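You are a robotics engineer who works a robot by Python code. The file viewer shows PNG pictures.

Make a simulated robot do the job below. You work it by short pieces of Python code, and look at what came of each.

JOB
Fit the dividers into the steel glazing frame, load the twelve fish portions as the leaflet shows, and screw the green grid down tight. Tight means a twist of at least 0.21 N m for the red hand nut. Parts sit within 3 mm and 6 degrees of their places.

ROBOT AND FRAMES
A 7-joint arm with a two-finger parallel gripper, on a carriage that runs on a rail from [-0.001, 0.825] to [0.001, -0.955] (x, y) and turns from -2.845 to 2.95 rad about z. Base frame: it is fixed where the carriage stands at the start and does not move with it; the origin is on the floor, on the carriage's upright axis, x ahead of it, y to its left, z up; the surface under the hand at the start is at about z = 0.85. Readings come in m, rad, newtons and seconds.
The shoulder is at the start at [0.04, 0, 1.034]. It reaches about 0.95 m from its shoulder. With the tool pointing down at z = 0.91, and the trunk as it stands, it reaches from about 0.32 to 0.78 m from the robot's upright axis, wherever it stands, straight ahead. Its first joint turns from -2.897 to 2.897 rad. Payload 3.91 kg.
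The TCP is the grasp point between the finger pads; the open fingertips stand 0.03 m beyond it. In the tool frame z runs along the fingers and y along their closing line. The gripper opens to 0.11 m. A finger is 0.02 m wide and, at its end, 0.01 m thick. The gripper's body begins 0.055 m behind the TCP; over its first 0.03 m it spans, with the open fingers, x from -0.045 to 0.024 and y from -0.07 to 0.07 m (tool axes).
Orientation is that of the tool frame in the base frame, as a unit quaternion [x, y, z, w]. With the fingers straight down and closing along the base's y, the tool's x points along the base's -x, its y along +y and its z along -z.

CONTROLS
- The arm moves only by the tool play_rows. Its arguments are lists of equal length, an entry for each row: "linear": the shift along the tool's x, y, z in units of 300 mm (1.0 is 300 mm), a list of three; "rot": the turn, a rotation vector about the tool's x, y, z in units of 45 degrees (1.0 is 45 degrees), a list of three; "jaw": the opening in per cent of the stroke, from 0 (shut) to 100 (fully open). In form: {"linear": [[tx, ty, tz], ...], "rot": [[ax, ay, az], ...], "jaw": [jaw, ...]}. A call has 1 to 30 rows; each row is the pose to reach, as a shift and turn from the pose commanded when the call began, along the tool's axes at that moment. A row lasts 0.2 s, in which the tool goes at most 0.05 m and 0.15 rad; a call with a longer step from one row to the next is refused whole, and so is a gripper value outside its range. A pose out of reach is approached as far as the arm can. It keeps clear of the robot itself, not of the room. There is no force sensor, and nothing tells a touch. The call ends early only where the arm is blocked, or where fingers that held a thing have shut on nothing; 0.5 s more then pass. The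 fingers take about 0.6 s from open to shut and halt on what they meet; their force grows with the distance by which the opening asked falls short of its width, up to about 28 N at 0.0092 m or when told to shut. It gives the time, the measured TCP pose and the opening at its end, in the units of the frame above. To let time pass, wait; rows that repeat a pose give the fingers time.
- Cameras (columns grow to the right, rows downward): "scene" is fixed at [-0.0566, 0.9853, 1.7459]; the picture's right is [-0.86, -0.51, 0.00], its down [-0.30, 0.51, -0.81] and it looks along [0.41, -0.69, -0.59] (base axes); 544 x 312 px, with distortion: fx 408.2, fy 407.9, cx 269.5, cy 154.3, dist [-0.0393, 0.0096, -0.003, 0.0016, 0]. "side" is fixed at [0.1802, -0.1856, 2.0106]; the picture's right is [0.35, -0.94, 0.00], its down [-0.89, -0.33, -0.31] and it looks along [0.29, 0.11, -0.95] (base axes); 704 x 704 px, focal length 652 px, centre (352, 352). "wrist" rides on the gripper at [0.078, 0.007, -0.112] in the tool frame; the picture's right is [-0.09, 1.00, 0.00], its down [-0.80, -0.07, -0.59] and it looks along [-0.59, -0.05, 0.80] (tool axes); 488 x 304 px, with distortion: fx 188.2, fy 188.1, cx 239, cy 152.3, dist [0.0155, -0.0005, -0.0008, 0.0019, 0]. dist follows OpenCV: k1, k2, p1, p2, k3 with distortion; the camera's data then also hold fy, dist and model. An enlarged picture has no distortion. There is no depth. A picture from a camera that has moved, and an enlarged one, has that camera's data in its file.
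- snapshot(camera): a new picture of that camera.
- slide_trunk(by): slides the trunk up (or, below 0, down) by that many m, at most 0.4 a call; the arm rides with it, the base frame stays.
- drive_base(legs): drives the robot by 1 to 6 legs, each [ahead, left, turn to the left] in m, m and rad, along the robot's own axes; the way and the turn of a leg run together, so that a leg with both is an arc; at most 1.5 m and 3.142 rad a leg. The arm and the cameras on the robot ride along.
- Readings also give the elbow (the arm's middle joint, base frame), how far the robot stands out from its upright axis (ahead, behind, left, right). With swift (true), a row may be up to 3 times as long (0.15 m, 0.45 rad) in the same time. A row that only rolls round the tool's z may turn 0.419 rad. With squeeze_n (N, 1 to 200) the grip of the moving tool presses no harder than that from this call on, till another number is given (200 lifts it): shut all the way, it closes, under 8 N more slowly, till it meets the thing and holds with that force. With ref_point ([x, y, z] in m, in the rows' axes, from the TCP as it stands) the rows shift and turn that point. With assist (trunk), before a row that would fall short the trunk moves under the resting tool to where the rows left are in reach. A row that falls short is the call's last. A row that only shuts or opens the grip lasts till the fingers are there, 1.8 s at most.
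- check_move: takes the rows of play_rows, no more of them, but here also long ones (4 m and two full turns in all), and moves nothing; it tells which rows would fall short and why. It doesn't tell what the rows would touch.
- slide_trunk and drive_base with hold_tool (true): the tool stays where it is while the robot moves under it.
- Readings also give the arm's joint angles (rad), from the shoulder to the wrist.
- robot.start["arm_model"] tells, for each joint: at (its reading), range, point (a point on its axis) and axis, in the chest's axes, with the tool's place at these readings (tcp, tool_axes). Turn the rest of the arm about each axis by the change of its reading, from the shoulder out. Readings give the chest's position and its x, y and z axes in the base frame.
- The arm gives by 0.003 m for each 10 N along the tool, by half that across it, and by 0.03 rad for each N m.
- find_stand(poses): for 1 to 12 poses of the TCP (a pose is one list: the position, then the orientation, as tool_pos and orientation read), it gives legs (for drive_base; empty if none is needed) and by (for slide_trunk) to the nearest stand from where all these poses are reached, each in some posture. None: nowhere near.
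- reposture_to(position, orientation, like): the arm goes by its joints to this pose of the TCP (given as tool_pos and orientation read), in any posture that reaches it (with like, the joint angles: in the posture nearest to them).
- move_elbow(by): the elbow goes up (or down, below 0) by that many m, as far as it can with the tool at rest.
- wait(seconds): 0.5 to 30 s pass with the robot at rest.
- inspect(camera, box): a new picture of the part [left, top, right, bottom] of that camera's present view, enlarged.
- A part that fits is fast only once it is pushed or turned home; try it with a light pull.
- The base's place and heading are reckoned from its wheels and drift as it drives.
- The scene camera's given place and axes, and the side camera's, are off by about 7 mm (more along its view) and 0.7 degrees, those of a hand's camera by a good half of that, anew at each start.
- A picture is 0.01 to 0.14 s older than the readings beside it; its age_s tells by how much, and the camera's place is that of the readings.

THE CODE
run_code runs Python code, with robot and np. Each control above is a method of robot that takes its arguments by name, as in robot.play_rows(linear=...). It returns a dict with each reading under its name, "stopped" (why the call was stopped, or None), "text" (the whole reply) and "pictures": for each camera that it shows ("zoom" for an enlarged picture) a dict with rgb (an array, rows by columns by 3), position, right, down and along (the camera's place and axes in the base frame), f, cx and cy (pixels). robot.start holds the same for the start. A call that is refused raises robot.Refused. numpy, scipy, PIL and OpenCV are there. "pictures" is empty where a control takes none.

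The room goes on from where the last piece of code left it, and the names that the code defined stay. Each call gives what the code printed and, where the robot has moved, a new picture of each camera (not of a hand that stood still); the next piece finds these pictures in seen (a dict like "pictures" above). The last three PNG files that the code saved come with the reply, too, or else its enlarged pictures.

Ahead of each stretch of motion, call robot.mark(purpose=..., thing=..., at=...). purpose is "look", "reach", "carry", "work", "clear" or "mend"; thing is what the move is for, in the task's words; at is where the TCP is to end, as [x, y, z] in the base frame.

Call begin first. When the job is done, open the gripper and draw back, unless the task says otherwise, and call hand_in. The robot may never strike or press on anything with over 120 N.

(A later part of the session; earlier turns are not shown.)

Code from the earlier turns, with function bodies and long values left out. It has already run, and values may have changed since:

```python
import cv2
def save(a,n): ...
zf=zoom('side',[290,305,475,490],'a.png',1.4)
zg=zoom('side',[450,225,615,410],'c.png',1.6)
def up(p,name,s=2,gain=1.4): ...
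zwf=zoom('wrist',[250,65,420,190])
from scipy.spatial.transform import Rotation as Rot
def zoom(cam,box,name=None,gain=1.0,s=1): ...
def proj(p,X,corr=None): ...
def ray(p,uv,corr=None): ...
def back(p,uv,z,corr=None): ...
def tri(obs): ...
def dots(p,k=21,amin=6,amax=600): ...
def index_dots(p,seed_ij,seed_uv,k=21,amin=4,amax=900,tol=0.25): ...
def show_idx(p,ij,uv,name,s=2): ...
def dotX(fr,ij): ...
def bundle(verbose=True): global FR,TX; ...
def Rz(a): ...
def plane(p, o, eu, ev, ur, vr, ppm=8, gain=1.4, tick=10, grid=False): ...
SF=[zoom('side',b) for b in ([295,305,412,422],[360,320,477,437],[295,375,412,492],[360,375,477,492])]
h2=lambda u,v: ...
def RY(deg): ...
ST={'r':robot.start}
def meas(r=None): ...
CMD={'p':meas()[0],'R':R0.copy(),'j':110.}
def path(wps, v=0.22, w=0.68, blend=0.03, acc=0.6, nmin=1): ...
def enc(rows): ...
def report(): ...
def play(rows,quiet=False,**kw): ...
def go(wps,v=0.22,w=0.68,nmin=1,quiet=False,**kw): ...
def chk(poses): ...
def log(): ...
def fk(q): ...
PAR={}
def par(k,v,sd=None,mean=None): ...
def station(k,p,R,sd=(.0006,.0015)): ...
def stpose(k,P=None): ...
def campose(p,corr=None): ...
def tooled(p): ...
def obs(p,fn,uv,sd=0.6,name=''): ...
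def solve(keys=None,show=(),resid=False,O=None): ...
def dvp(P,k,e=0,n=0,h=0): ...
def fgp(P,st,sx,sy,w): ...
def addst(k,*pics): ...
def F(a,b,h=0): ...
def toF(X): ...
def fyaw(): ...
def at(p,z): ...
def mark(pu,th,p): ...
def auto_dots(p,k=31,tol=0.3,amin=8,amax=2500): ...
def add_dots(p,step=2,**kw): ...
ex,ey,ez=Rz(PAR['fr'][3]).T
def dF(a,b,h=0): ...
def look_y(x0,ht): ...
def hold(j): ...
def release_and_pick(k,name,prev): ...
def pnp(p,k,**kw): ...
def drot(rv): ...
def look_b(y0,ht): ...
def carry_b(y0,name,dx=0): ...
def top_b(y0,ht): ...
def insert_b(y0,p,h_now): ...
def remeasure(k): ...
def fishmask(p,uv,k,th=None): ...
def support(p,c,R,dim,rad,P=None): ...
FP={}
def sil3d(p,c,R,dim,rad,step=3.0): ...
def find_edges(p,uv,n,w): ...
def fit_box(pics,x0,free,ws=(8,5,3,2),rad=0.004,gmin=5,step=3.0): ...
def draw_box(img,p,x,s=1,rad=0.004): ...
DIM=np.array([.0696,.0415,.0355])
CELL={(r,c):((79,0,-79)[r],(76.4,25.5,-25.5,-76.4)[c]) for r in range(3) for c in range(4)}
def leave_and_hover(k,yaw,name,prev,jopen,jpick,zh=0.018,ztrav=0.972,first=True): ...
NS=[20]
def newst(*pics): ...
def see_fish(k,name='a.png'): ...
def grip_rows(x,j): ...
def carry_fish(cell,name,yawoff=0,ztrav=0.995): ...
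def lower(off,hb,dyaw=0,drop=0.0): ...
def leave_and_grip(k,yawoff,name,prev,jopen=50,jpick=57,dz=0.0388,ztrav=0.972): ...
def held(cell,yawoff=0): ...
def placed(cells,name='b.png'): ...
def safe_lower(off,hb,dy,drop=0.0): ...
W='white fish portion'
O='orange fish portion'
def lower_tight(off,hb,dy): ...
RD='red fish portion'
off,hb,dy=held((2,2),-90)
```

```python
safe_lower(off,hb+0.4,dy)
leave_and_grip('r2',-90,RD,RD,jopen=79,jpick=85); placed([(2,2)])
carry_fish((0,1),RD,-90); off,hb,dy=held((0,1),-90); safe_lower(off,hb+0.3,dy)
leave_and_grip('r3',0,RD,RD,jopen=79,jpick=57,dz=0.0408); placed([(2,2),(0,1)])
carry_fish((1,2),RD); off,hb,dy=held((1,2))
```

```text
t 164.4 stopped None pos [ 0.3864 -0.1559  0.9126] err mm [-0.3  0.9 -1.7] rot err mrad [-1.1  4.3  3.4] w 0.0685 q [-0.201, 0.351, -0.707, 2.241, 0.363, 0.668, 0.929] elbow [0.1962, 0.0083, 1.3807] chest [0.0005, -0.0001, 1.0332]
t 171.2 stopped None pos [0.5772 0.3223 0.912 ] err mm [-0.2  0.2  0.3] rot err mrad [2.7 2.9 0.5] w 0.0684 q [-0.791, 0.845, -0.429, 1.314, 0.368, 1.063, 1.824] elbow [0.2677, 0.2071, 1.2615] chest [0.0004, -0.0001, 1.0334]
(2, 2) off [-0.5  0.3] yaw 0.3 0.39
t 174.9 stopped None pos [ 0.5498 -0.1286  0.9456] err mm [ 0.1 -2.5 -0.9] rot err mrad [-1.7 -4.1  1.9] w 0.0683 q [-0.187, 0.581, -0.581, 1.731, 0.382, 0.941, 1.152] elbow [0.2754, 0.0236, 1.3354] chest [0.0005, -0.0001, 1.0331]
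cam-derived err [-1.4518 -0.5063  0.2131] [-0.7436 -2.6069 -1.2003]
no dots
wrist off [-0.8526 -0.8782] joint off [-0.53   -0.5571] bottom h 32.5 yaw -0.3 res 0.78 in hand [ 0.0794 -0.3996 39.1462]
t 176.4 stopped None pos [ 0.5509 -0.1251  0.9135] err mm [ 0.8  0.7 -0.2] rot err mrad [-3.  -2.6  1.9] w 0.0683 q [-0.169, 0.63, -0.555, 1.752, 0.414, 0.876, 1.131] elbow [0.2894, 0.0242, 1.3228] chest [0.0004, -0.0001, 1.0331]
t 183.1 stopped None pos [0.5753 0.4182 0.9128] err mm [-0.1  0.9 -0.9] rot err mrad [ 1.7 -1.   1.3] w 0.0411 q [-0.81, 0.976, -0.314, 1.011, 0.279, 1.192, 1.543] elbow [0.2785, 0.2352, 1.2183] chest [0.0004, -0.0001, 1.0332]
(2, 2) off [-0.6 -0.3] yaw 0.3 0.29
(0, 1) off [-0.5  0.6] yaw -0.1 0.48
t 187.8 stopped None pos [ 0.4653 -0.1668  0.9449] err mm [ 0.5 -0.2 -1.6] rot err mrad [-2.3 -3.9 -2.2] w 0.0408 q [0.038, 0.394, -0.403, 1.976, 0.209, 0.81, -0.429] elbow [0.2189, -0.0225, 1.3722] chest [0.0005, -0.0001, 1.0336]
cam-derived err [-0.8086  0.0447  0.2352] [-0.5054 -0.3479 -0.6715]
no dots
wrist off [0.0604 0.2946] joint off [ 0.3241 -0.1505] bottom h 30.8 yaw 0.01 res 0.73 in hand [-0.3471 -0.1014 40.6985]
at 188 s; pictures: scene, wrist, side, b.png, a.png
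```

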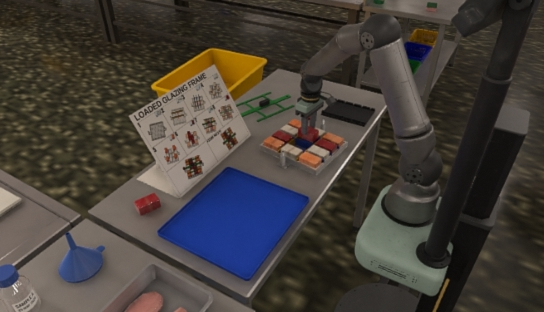

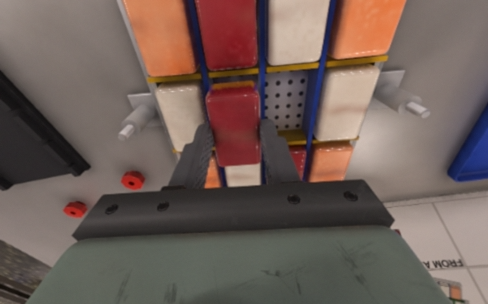

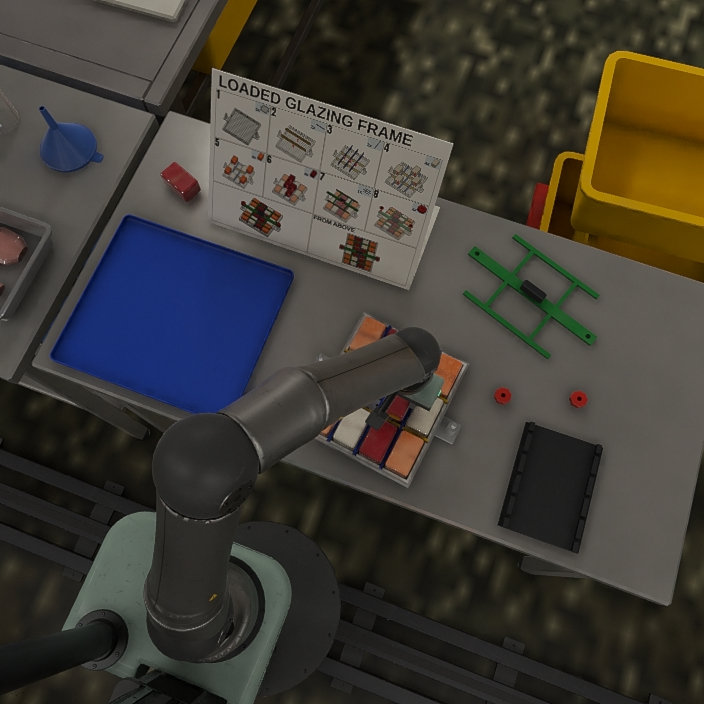

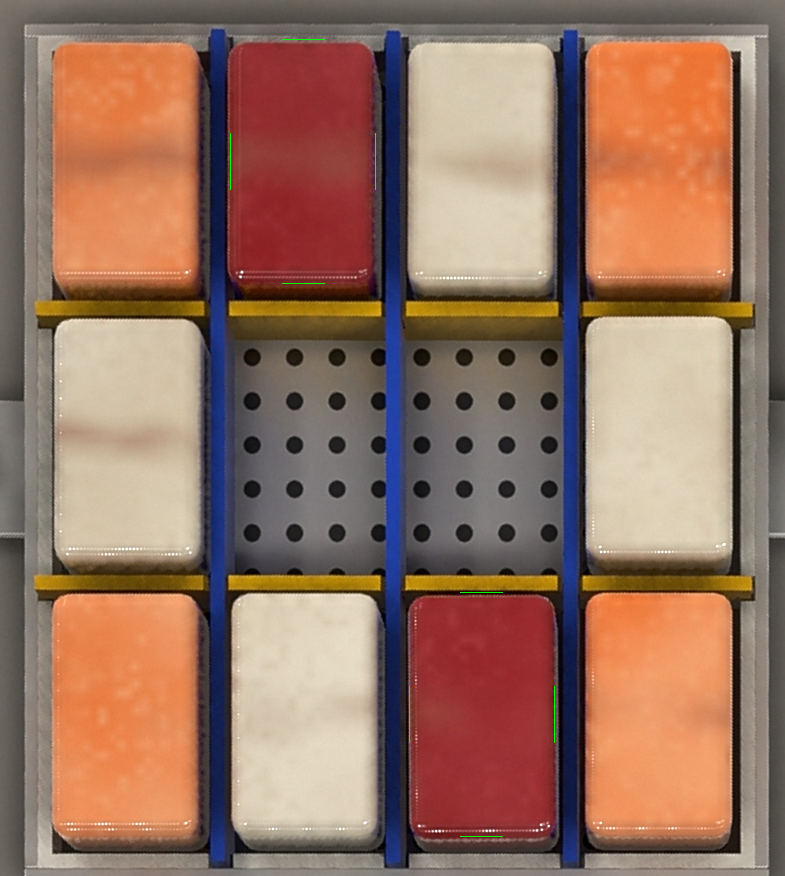

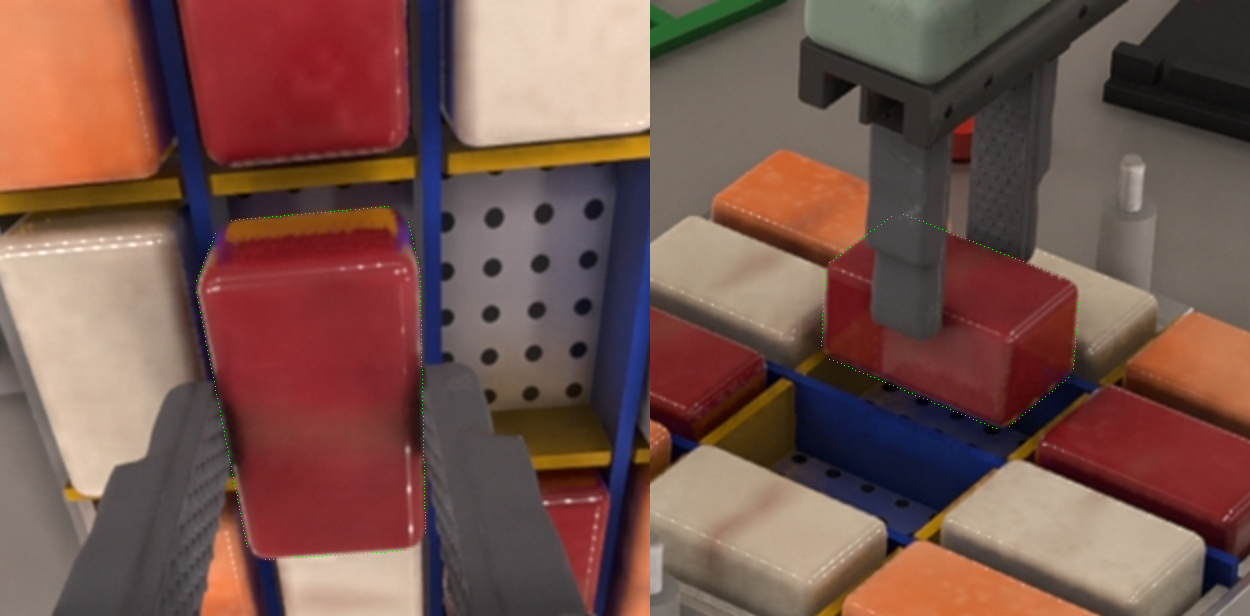

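```python
g1=zoom('scene',[215,78,306,130],'a.png',1.5,2)
print(back(zg,[[141,109],[563.5,423.5]],0.856))
print(back(zg,[[356,247]],0.88))
q=lambda yaw:list(map(float,Rot.from_matrix(RY(yaw)).as_quat()))
print(robot.find_stand(poses=[[0.7385,0.3878,0.909]+q(67.7),[0.7385,0.3878,0.975]+q(67.7)])['text'])
h=back(zg,[[356,247]],0.88)[0]
print(robot.find_stand(poses=[[float(h[0]),float(h[1]),0.89]+q(-106),[float(h[0]),float(h[1]),0.97]+q(-106)])['text'])
s1=zoom('scene',[262,135,353,187],'b.png',1.5,2)
```

```text
[[ 0.8013 -0.2126  0.856 ]
 [ 0.7111 -0.4565  0.856 ]]
[[ 0.7538 -0.3329  0.88  ]]
legs: [[-0.0003, 0.3011, 0.0]]
by: 0.1
legs: None
by: None
at 188 s; pictures: scene, wrist, side, a.png, b.png
```

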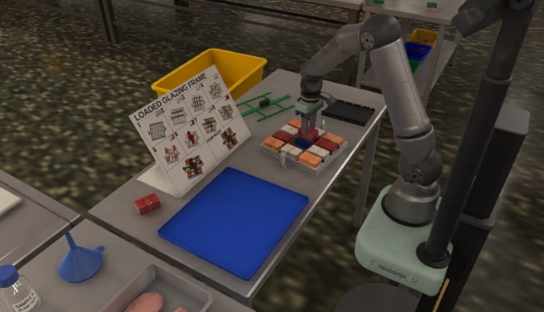

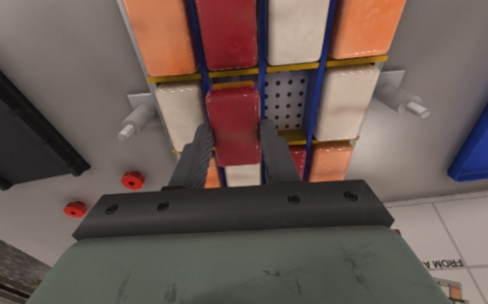

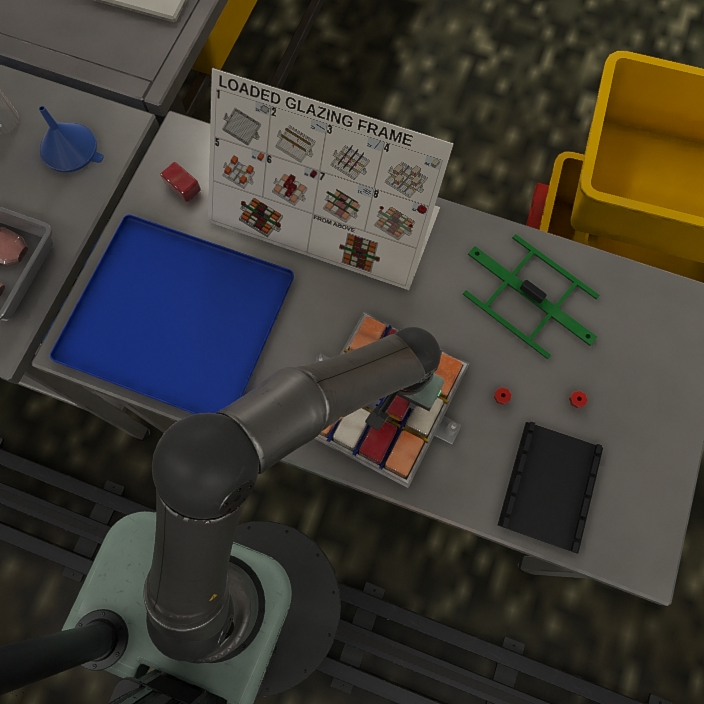

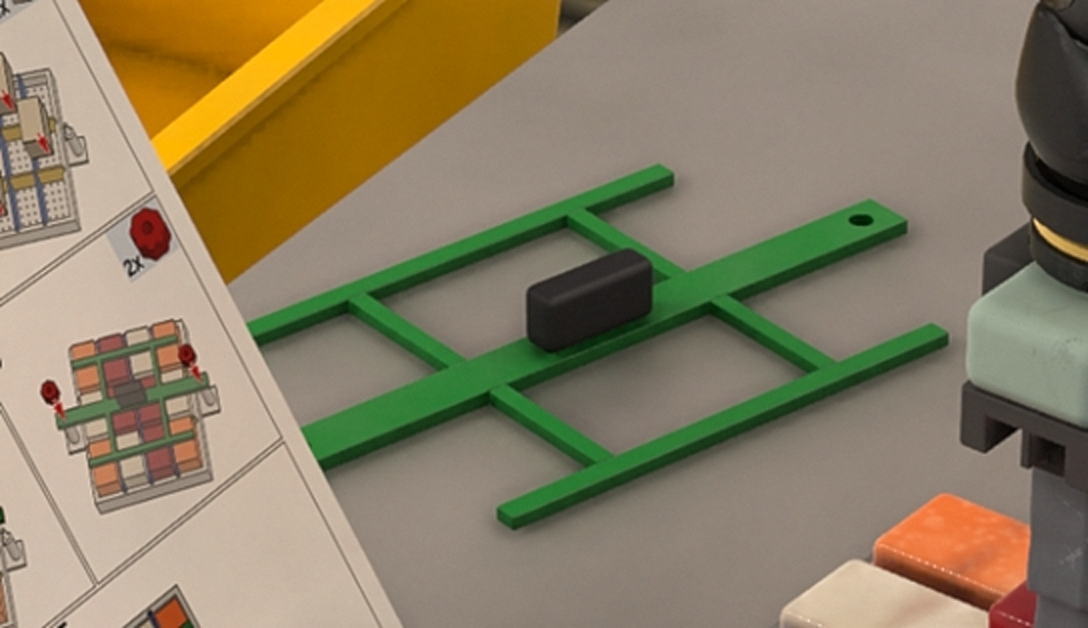

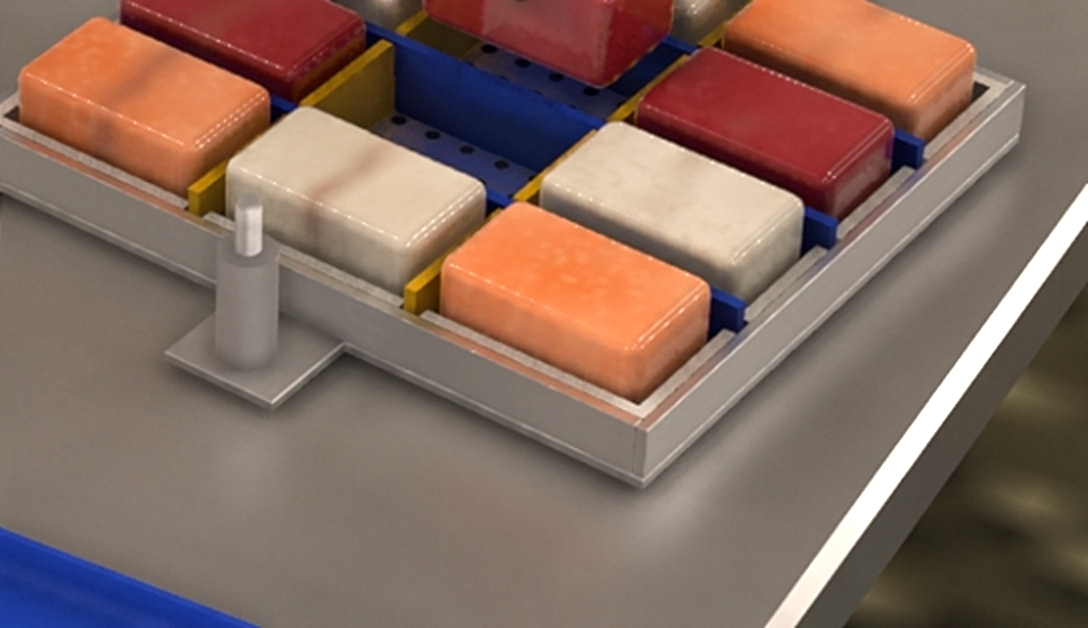

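```python
lower_tight(off,hb,dy)
p0=CMD['p'].copy()
mark('clear',RD,at(p0,0.975))
play(hold(49),True)
go([(at(p0,0.945),None,49,0.12),(at(p0,0.975),None,52)])
x=FP['r4']
mark('reach',RD,at(x,x[2]+0.0405))
b0=ST['r']
r=robot.drive_base(legs=[[0,0.3,0]]); ST['r']=r; print(r['text'])
print(b0['robot x, y, heading'],b0['chest position'])
placed([(1,2),(1,3)])
```

```text
settles 6.6 mm
t 189.1 stopped None pos [ 0.4645 -0.1666  0.9214] err mm [-0.1 -0.1 -0.9] rot err mrad [-2.1 -1.9 -2.2] w 0.0408 q [0.054, 0.435, -0.386, 1.995, 0.232, 0.754, -0.449] elbow [0.2316, -0.0264, 1.3613] chest [0.0005, -0.0001, 1.0336]
t 191.0 stopped None pos [ 0.4633 -0.1664  0.9743] err mm [-1.3  0.1 -0.7] rot err mrad [-2.3 -3.9 -2.2] w 0.052 q [0.026, 0.342, -0.412, 1.951, 0.175, 0.88, -0.4] elbow [0.2005, -0.0208, 1.3795] chest [0.0003, -0.0001, 1.0336]
time: 193.2
tool_pos: [0.4646, 0.1336, 0.9755]
orientation: [0.065, 0.998, -0.001, 0.002]
gripper_width: 0.052
joint angles: [0.026, 0.344, -0.412, 1.95, 0.175, 0.881, -0.4]
elbow: [0.2024, 0.2807, 1.3798]
trunk travel left (down, up): [-0.479, 0.111]
robot x, y, heading: [0.0031, 0.3023, -0.002]
stands out: [0.522, 0.209, 0.735, 1.466]
chest position: [-0.001, 0.3012, 1.034]
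chest axes: [[1.0, -0.0015, -0.0001], [0.0015, 1.0, 0.0], [0.0001, 0.0, 1.0]]
[0.0052, -0.0003, -0.0] [0.0003, -0.0001, 1.0336]
(1, 2) off [0.4 0. ] yaw 0.0 0.43
(1, 3) off [0.5 0.4] yaw 0.0 0.26
at 193 s; pictures: scene, wrist, side, b.png
```

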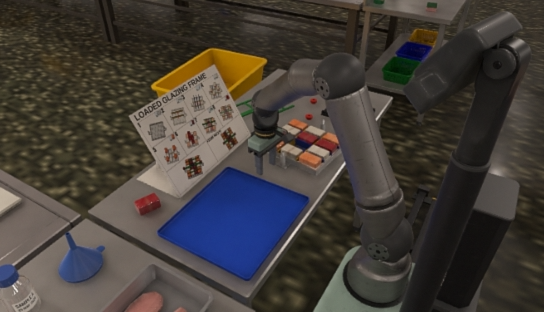

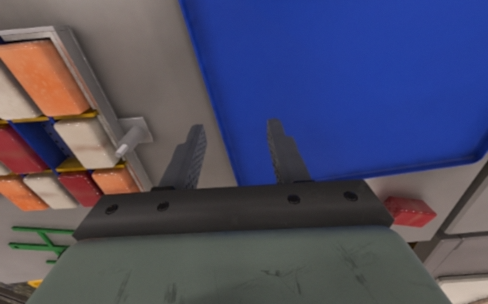

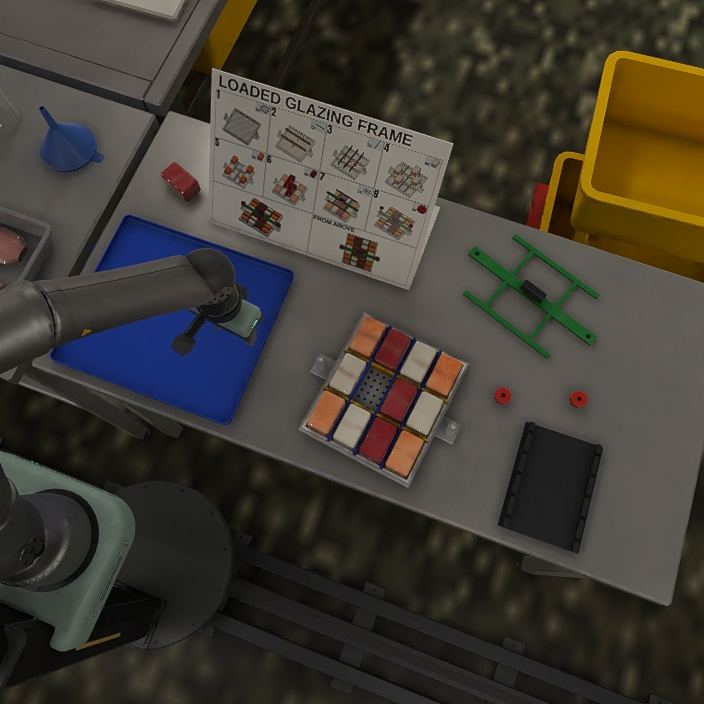

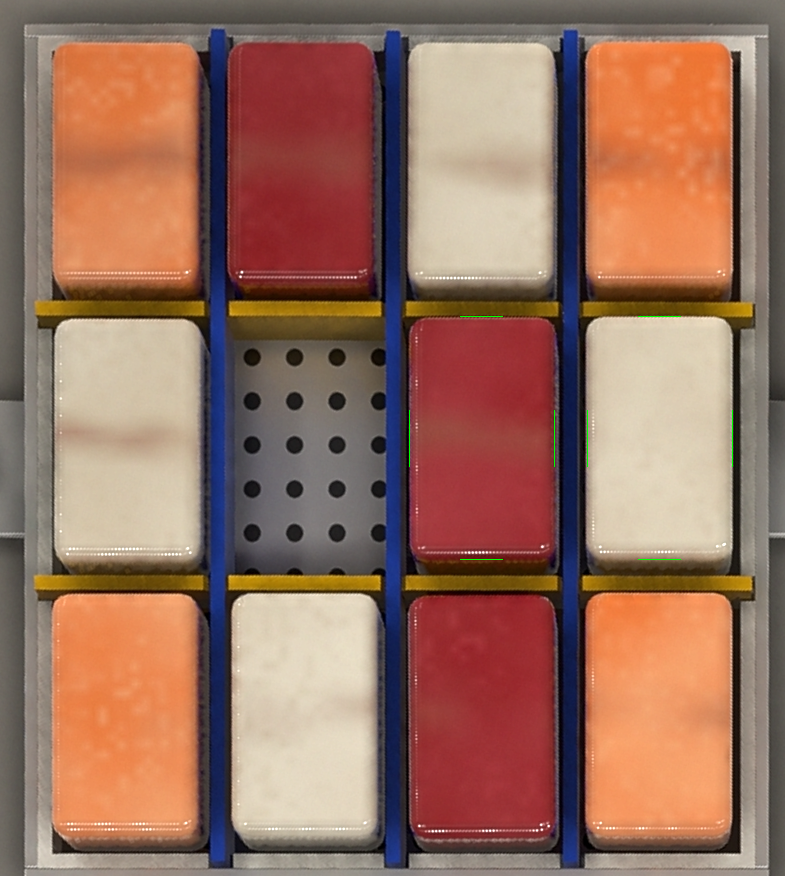

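```python
SF2=[zoom('side',b) for b in ([295,305,412,422],[360,320,477,437],[295,375,412,492],[360,375,477,492])]
CMD['p']=CMD['p']+[-0.0003,0.3,0]
def cmdst(*pics):
    NS[0]+=1; k='s%d'%NS[0]; station(k,CMD['p'].copy(),CMD['R'].copy())
    for q in pics: q['st']=k
    return k
wa=zoom('wrist',[0,30,200,190]); wb=zoom('wrist',[370,180,460,240]); cmdst(wa,wb)
oa=cv2.resize(wa['rgb'],None,fx=2,fy=2); ob=cv2.resize(wb['rgb'],None,fx=2,fy=2)
for cell in ((1,0),(2,0)):
    x0=np.r_[F(*CELL[cell],17.75),PAR['fr'][3],DIM]; x,r=fit_box([wa],x0,[0,1],(8,5,3,2)); print(cell,(x-x0)[:2]*1e3,r); draw_box(oa,wa,x,2)
x,r=fit_box([wb],FP['r4'],[0,1],(12,8,5,3)); print('r4',(x-FP['r4'])[:2]*1e3,r); draw_box(ob,wb,x,2)
save(np.vstack([oa,ob]),'a.png')
x=FP['r4']
chk([([0.62,0.36,0.975],RY(50)),(at(x,0.95),RY(67.7)),(at(x,0.909),RY(67.7)),(at(x,0.96),RY(67.7))])
```

```text
(1, 0) [0.1687 1.1181] 0.3771413127834933
(2, 0) [0.9269 1.5952] 0.21427349583151944
r4 [-0.3043  0.1278] 0.4246920387691211
every row is in reach
at 193 s; pictures: scene, wrist, side, a.png
```

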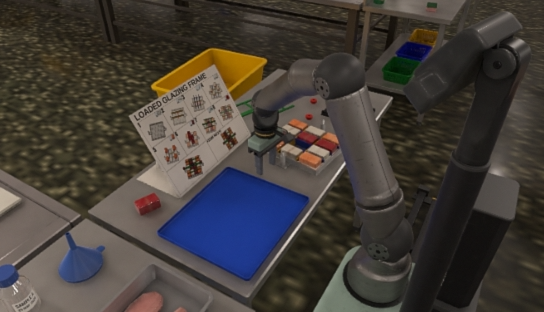

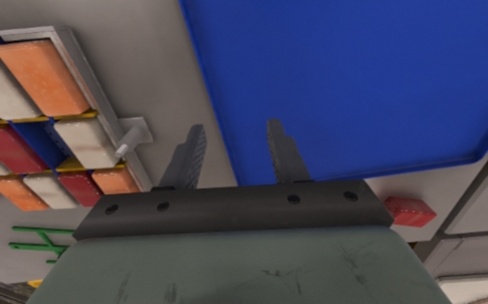

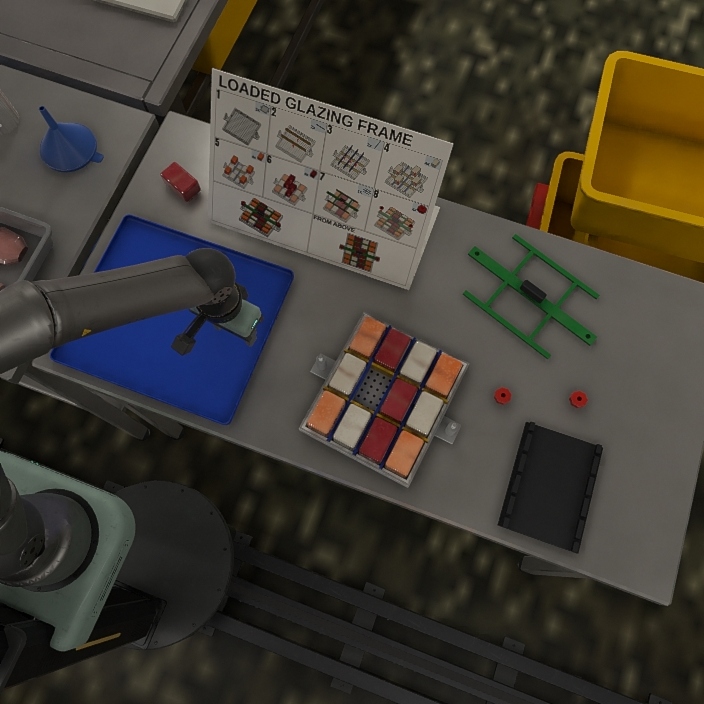

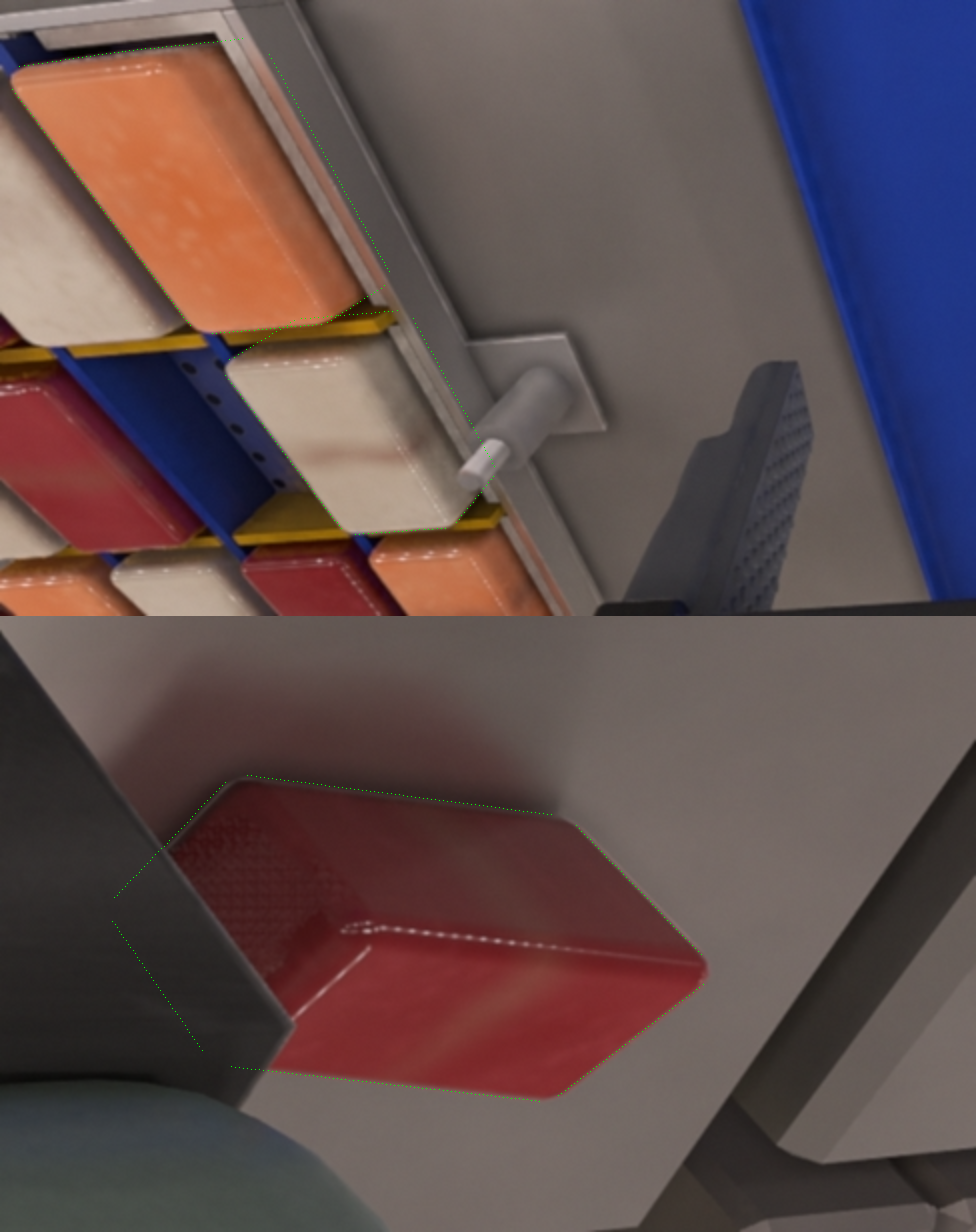

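```python
CMD['p']=CMD['p']+[0,-0.0006,0]
x=FP['r4']; yw=np.degrees(x[3])
mark('reach',RD,at(x,x[2]+0.0405))
go([([0.64,0.365,0.97],RY(50),57),(at(x,0.948),RY(yw),57),(at(x,0.926),None,57,0.1)])
w=zoom('wrist',[120,40,360,190]); log(); cmdst(w)
x2,r=fit_box([w],x,[0,1,3],(10,6,3,2)); print((x2-x)[:2]*1e3,np.degrees(x2[3]-x[3]),r)
o=cv2.resize(w['rgb'],None,fx=2,fy=2); draw_box(o,w,x2,2); save(o,'a.png')
s=zoom('scene',[105,165,196,220],'b.png',1.4,2)
```

```text
t 196.3 stopped None pos [0.7391 0.3873 0.9258] err mm [ 0.6 -0.5 -0.2] rot err mrad [ 5.  -3.9 -2.9] w 0.055 q [-0.126, 1.037, -0.002, 0.815, 0.003, 1.286, -1.058] elbow [0.3848, 0.3411, 1.1942] chest [0.0, 0.3008, 1.0354]
cam-derived err [-0.5601  1.1594  1.3246] [ 0.7592 -1.9822 -3.0313]
[ 0.5511 -0.534 ] 0.5421667331213723 0.5550266642122144
at 196 s; pictures: scene, wrist, side, a.png, b.png
```

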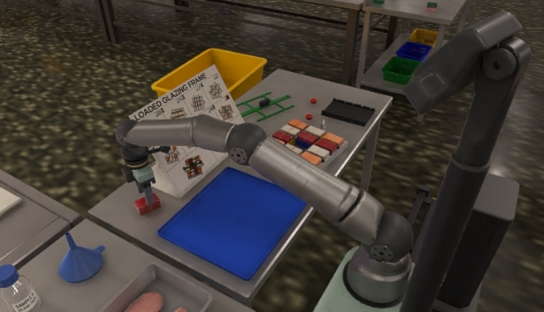

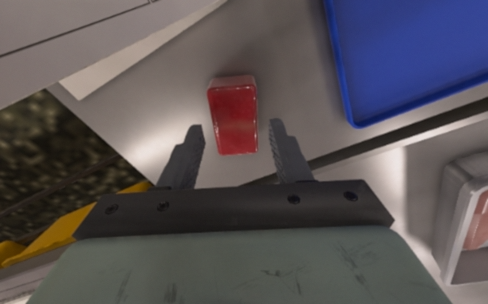

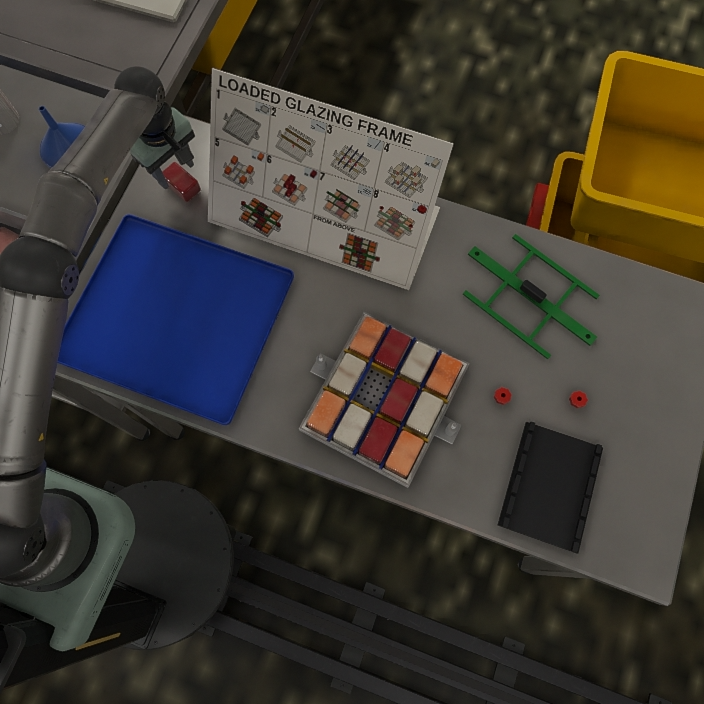

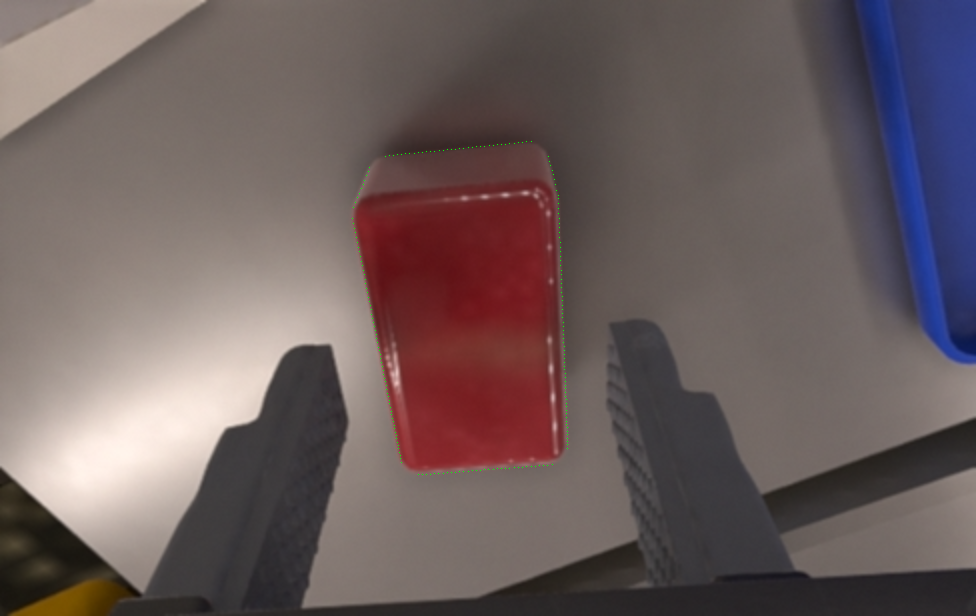

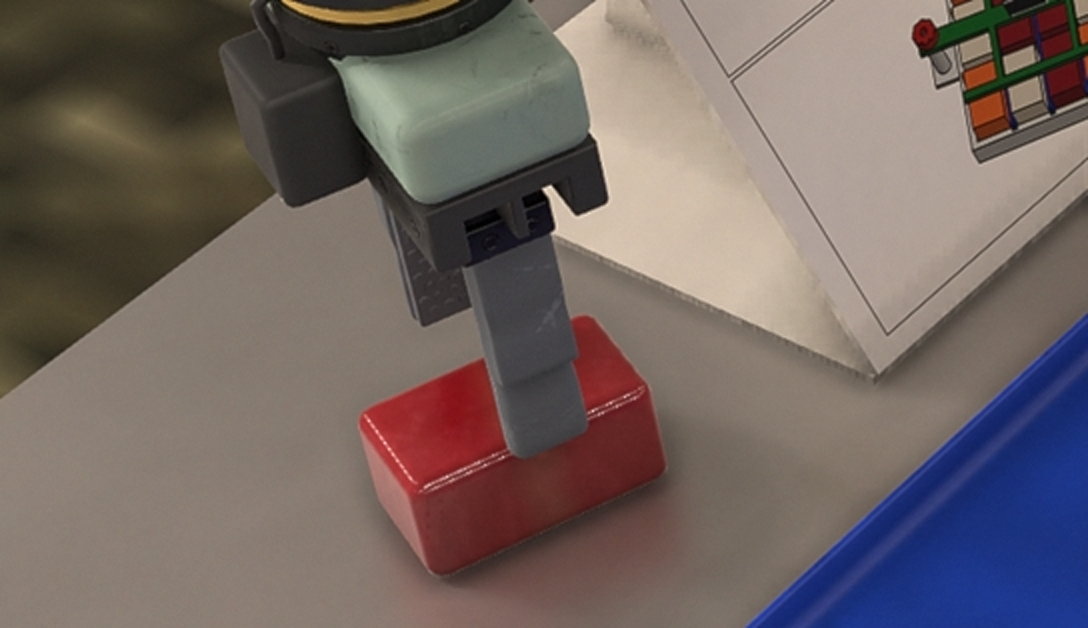

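```python
rows=path([(at(x2,x[2]+0.0400),RY(yw+0.4),54,0.06)])
play(rows+[(rows[-1][0],rows[-1][1],0)],squeeze_n=10)
assert 0.038<ST['r']['gripper_width']<0.043
tg=F(*CELL[(1,1)]); p0=CMD['p'].copy()
mark('carry',RD,at(tg,0.9223))
go([(at(p0,0.925),None,0,0.1),(at(p0,0.95),None,0,0.15),([0.68,0.41,0.985],RY(55),0),(at(tg+[0,0.6,0],0.99),RY(fyaw()),0)])
assert 0.038<ST['r']['gripper_width']<0.043
r=robot.drive_base(legs=[[0,-0.6,0]]); ST['r']=r; print(r['text'])
CMD['p']=CMD['p']+[0.0006,-0.6,0]
w2=zoom('wrist',[90,0,400,193],'a.png',1.2,2); k=cmdst(w2)
```

```text
t 198.7 stopped None pos [0.7397 0.3883 0.9089] err mm [ 0.6  1.1 -0.1] rot err mrad [ 1.7 -6.1 -1. ] w 0.0409 q [-0.124, 1.058, 0.002, 0.824, 0.0, 1.257, -1.065] elbow [0.3876, 0.3428, 1.1868] chest [-0.0001, 0.3008, 1.0354]
t 201.9 stopped None pos [0.4728 0.4836 0.9894] err mm [ 1.5 -0.3 -0.6] rot err mrad [ 2.  -0.1 -0.2] w 0.041 q [-0.632, 0.34, -0.278, 1.887, 0.117, 0.929, 0.426] elbow [0.1768, 0.3854, 1.3803] chest [-0.0001, 0.3007, 1.0349]
time: 205.4
tool_pos: [0.4715, -0.12, 0.9894]
orientation: [0.062, 0.998, 0.002, 0.0]
gripper_width: 0.041
joint angles: [-0.63, 0.342, -0.278, 1.885, 0.119, 0.929, 0.424]
elbow: [0.1787, -0.2181, 1.3786]
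trunk travel left (down, up): [-0.479, 0.111]
robot x, y, heading: [0.0007, -0.3075, 0.002]
stands out: [0.527, 0.209, 1.341, 0.86]
chest position: [0.0006, -0.3053, 1.0341]
chest axes: [[1.0, 0.0032, 0.0], [-0.0032, 1.0, -0.0001], [0.0, 0.0001, 1.0]]
at 205 s; pictures: scene, wrist, side, a.png
```

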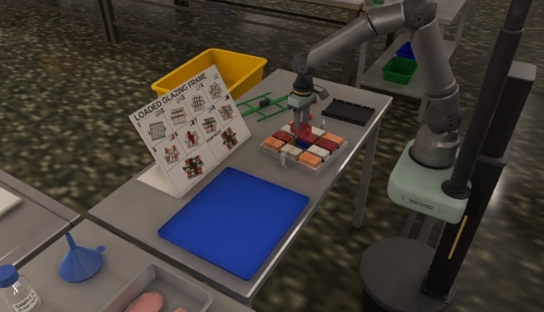

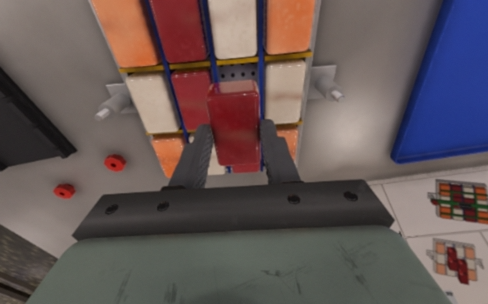

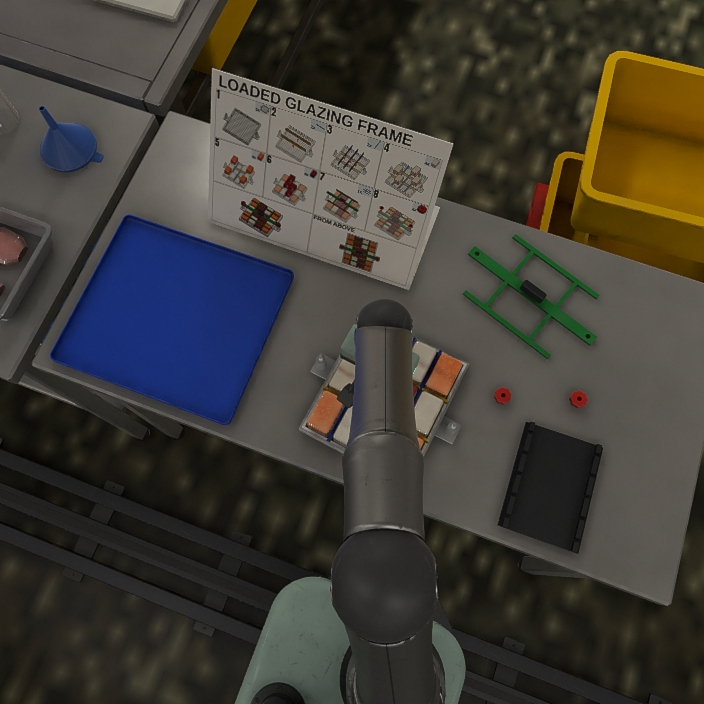

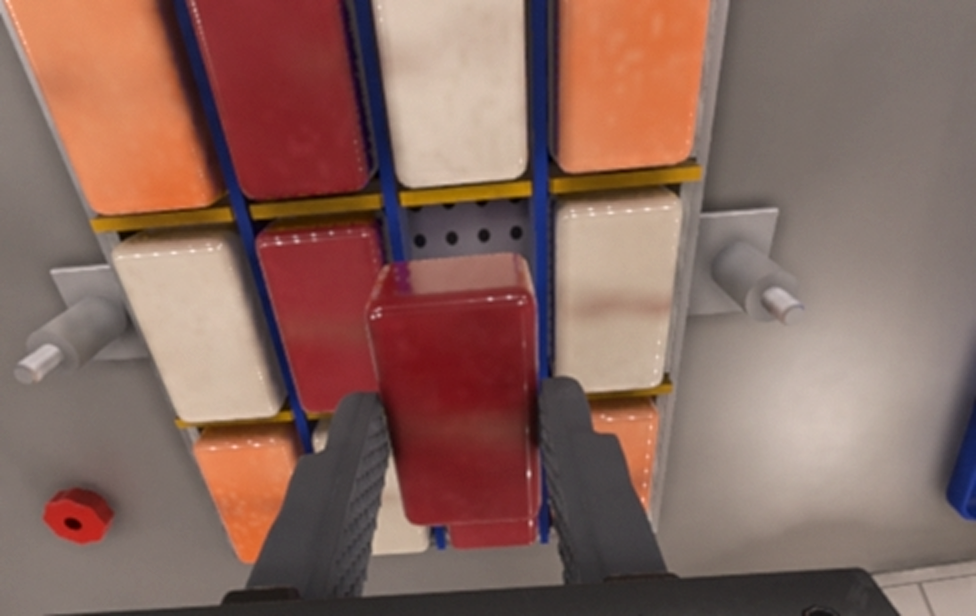

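```python
sp=zoom('scene',[258,117,349,170])
PL=tri([(zf,[116,195.5]),(sp,h2(299.5,411)),(zwf,h2(799,416))]); PR=tri([(zf,[626,455]),(sp,h2(777,37)),(zwf,h2(177,394))])
print(toF(PL[0]),PL[1],toF(PR[0]),PR[1])
ht=(toF(PL[0])[2]+toF(PR[0])[2])/2
a=np.hstack([plane(SF,F(0,s*130,ht),-ey,ex,(-15,15),(15,-15),16,tick=5,grid=True) for s in (1,-1)])
def vplane(p,o,ur,vr,ppm,**kw):
    d=o-campose(p)[1]; eu=np.cross(d,[0,0,1]); eu/=np.linalg.norm(eu); return plane(p,o,eu,[0,0,1],ur,vr,ppm,**kw)
b=np.hstack([vplane(sp,F(0,s*130,0),(-20,20),(65,20),12,tick=5,grid=True) for s in (1,-1)])
save(np.vstack([a,b]),'a.png')
print(toF(back(w2,[h2(793,315),h2(24,375)],F(0,0,ht)[2])))
d=dots(w2,15,10,60); d=d[(abs(d[:,1]-118)<6)&(abs(d[:,0]-234)<32)]; X=toF(back(w2,d[:,:2],PAR['fr'][2])); print(X, (np.array([7,8])-8.5)*PAR['fr'][4],(np.arange(8,12)-7.5)*PAR['fr'][5])
print(toF(back(w2,h2(73,523),PAR['nutL'][2]))-toF(PAR['nutL']))
```

```text
[  0.0795 129.7579  54.0542] [array([0. , 0.4]), array([0.1, 0.4]), array([0. , 0.5])] [  -0.1639 -129.752    54.2178] [array([0.1, 0.2]), array([0.1, 0.2]), array([0. , 0.3])]
[[   0.1441  133.848    54.136 ]
 [  -0.6054 -127.8926   54.136 ]]
[[-19.6464  47.4048   0.    ]
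 [-19.7381  34.8204   0.    ]
 [-19.775   22.2426   0.    ]
 [-19.9284   9.6195   0.    ]] [-0.0194 -0.0065] [0.0062 0.0187 0.0312 0.0437]
[[-0.4719  2.1349  0.    ]]
at 205 s; pictures: a.png
```

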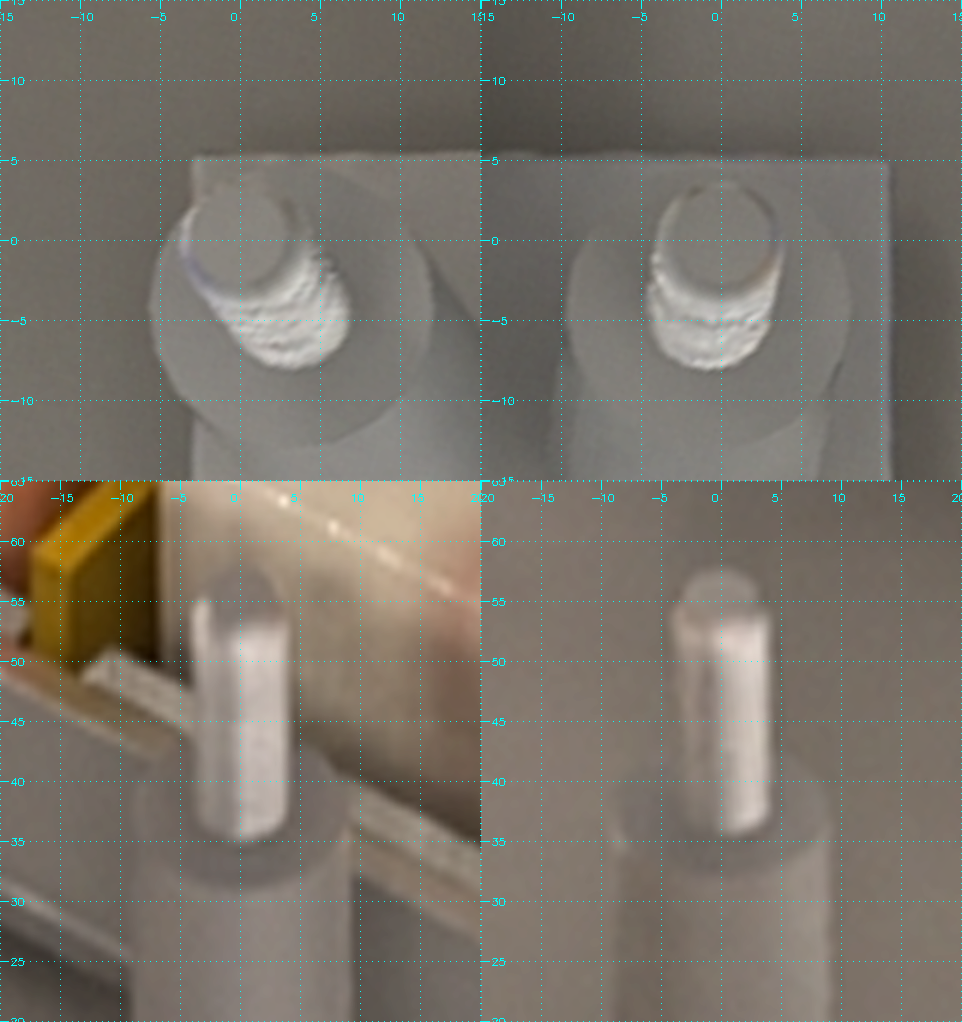

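```python
CMD['p']=CMD['p']+dF(0.35,-3.3,-0.3); CMD['R']=Rz(0.002)@CMD['R']
tg=F(*CELL[(1,1)])
go([(at(tg,0.968),RY(fyaw()),0,0.1),(at(tg,0.9475),None,0,0.06)])
off,hb,dy=held((1,1))
w2=zoom('wrist',[40,0,440,250],'b.png',1.2,2); cmdst(w2)
```

```text
t 206.6 stopped None pos [ 0.4724 -0.1165  0.9469] err mm [ 1.1 -0.4 -0.6] rot err mrad [ 2.  -0.1  3.8] w 0.041 q [-0.621, 0.408, -0.258, 1.925, 0.143, 0.827, 0.412] elbow [0.1978, -0.208, 1.3689] chest [0.0007, -0.3058, 1.0341]
cam-derived err [-1.1006  0.0293 -1.076 ] [3.1051 2.9425 4.0905]
no dots
wrist off [-0.7113  0.0822] joint off [-0.2541 -0.0342] bottom h 31.5 yaw -0.03 res 0.43 in hand [ 0.2344  0.0102 40.9509]
at 207 s; pictures: scene, wrist, side, a.png, b.png
```

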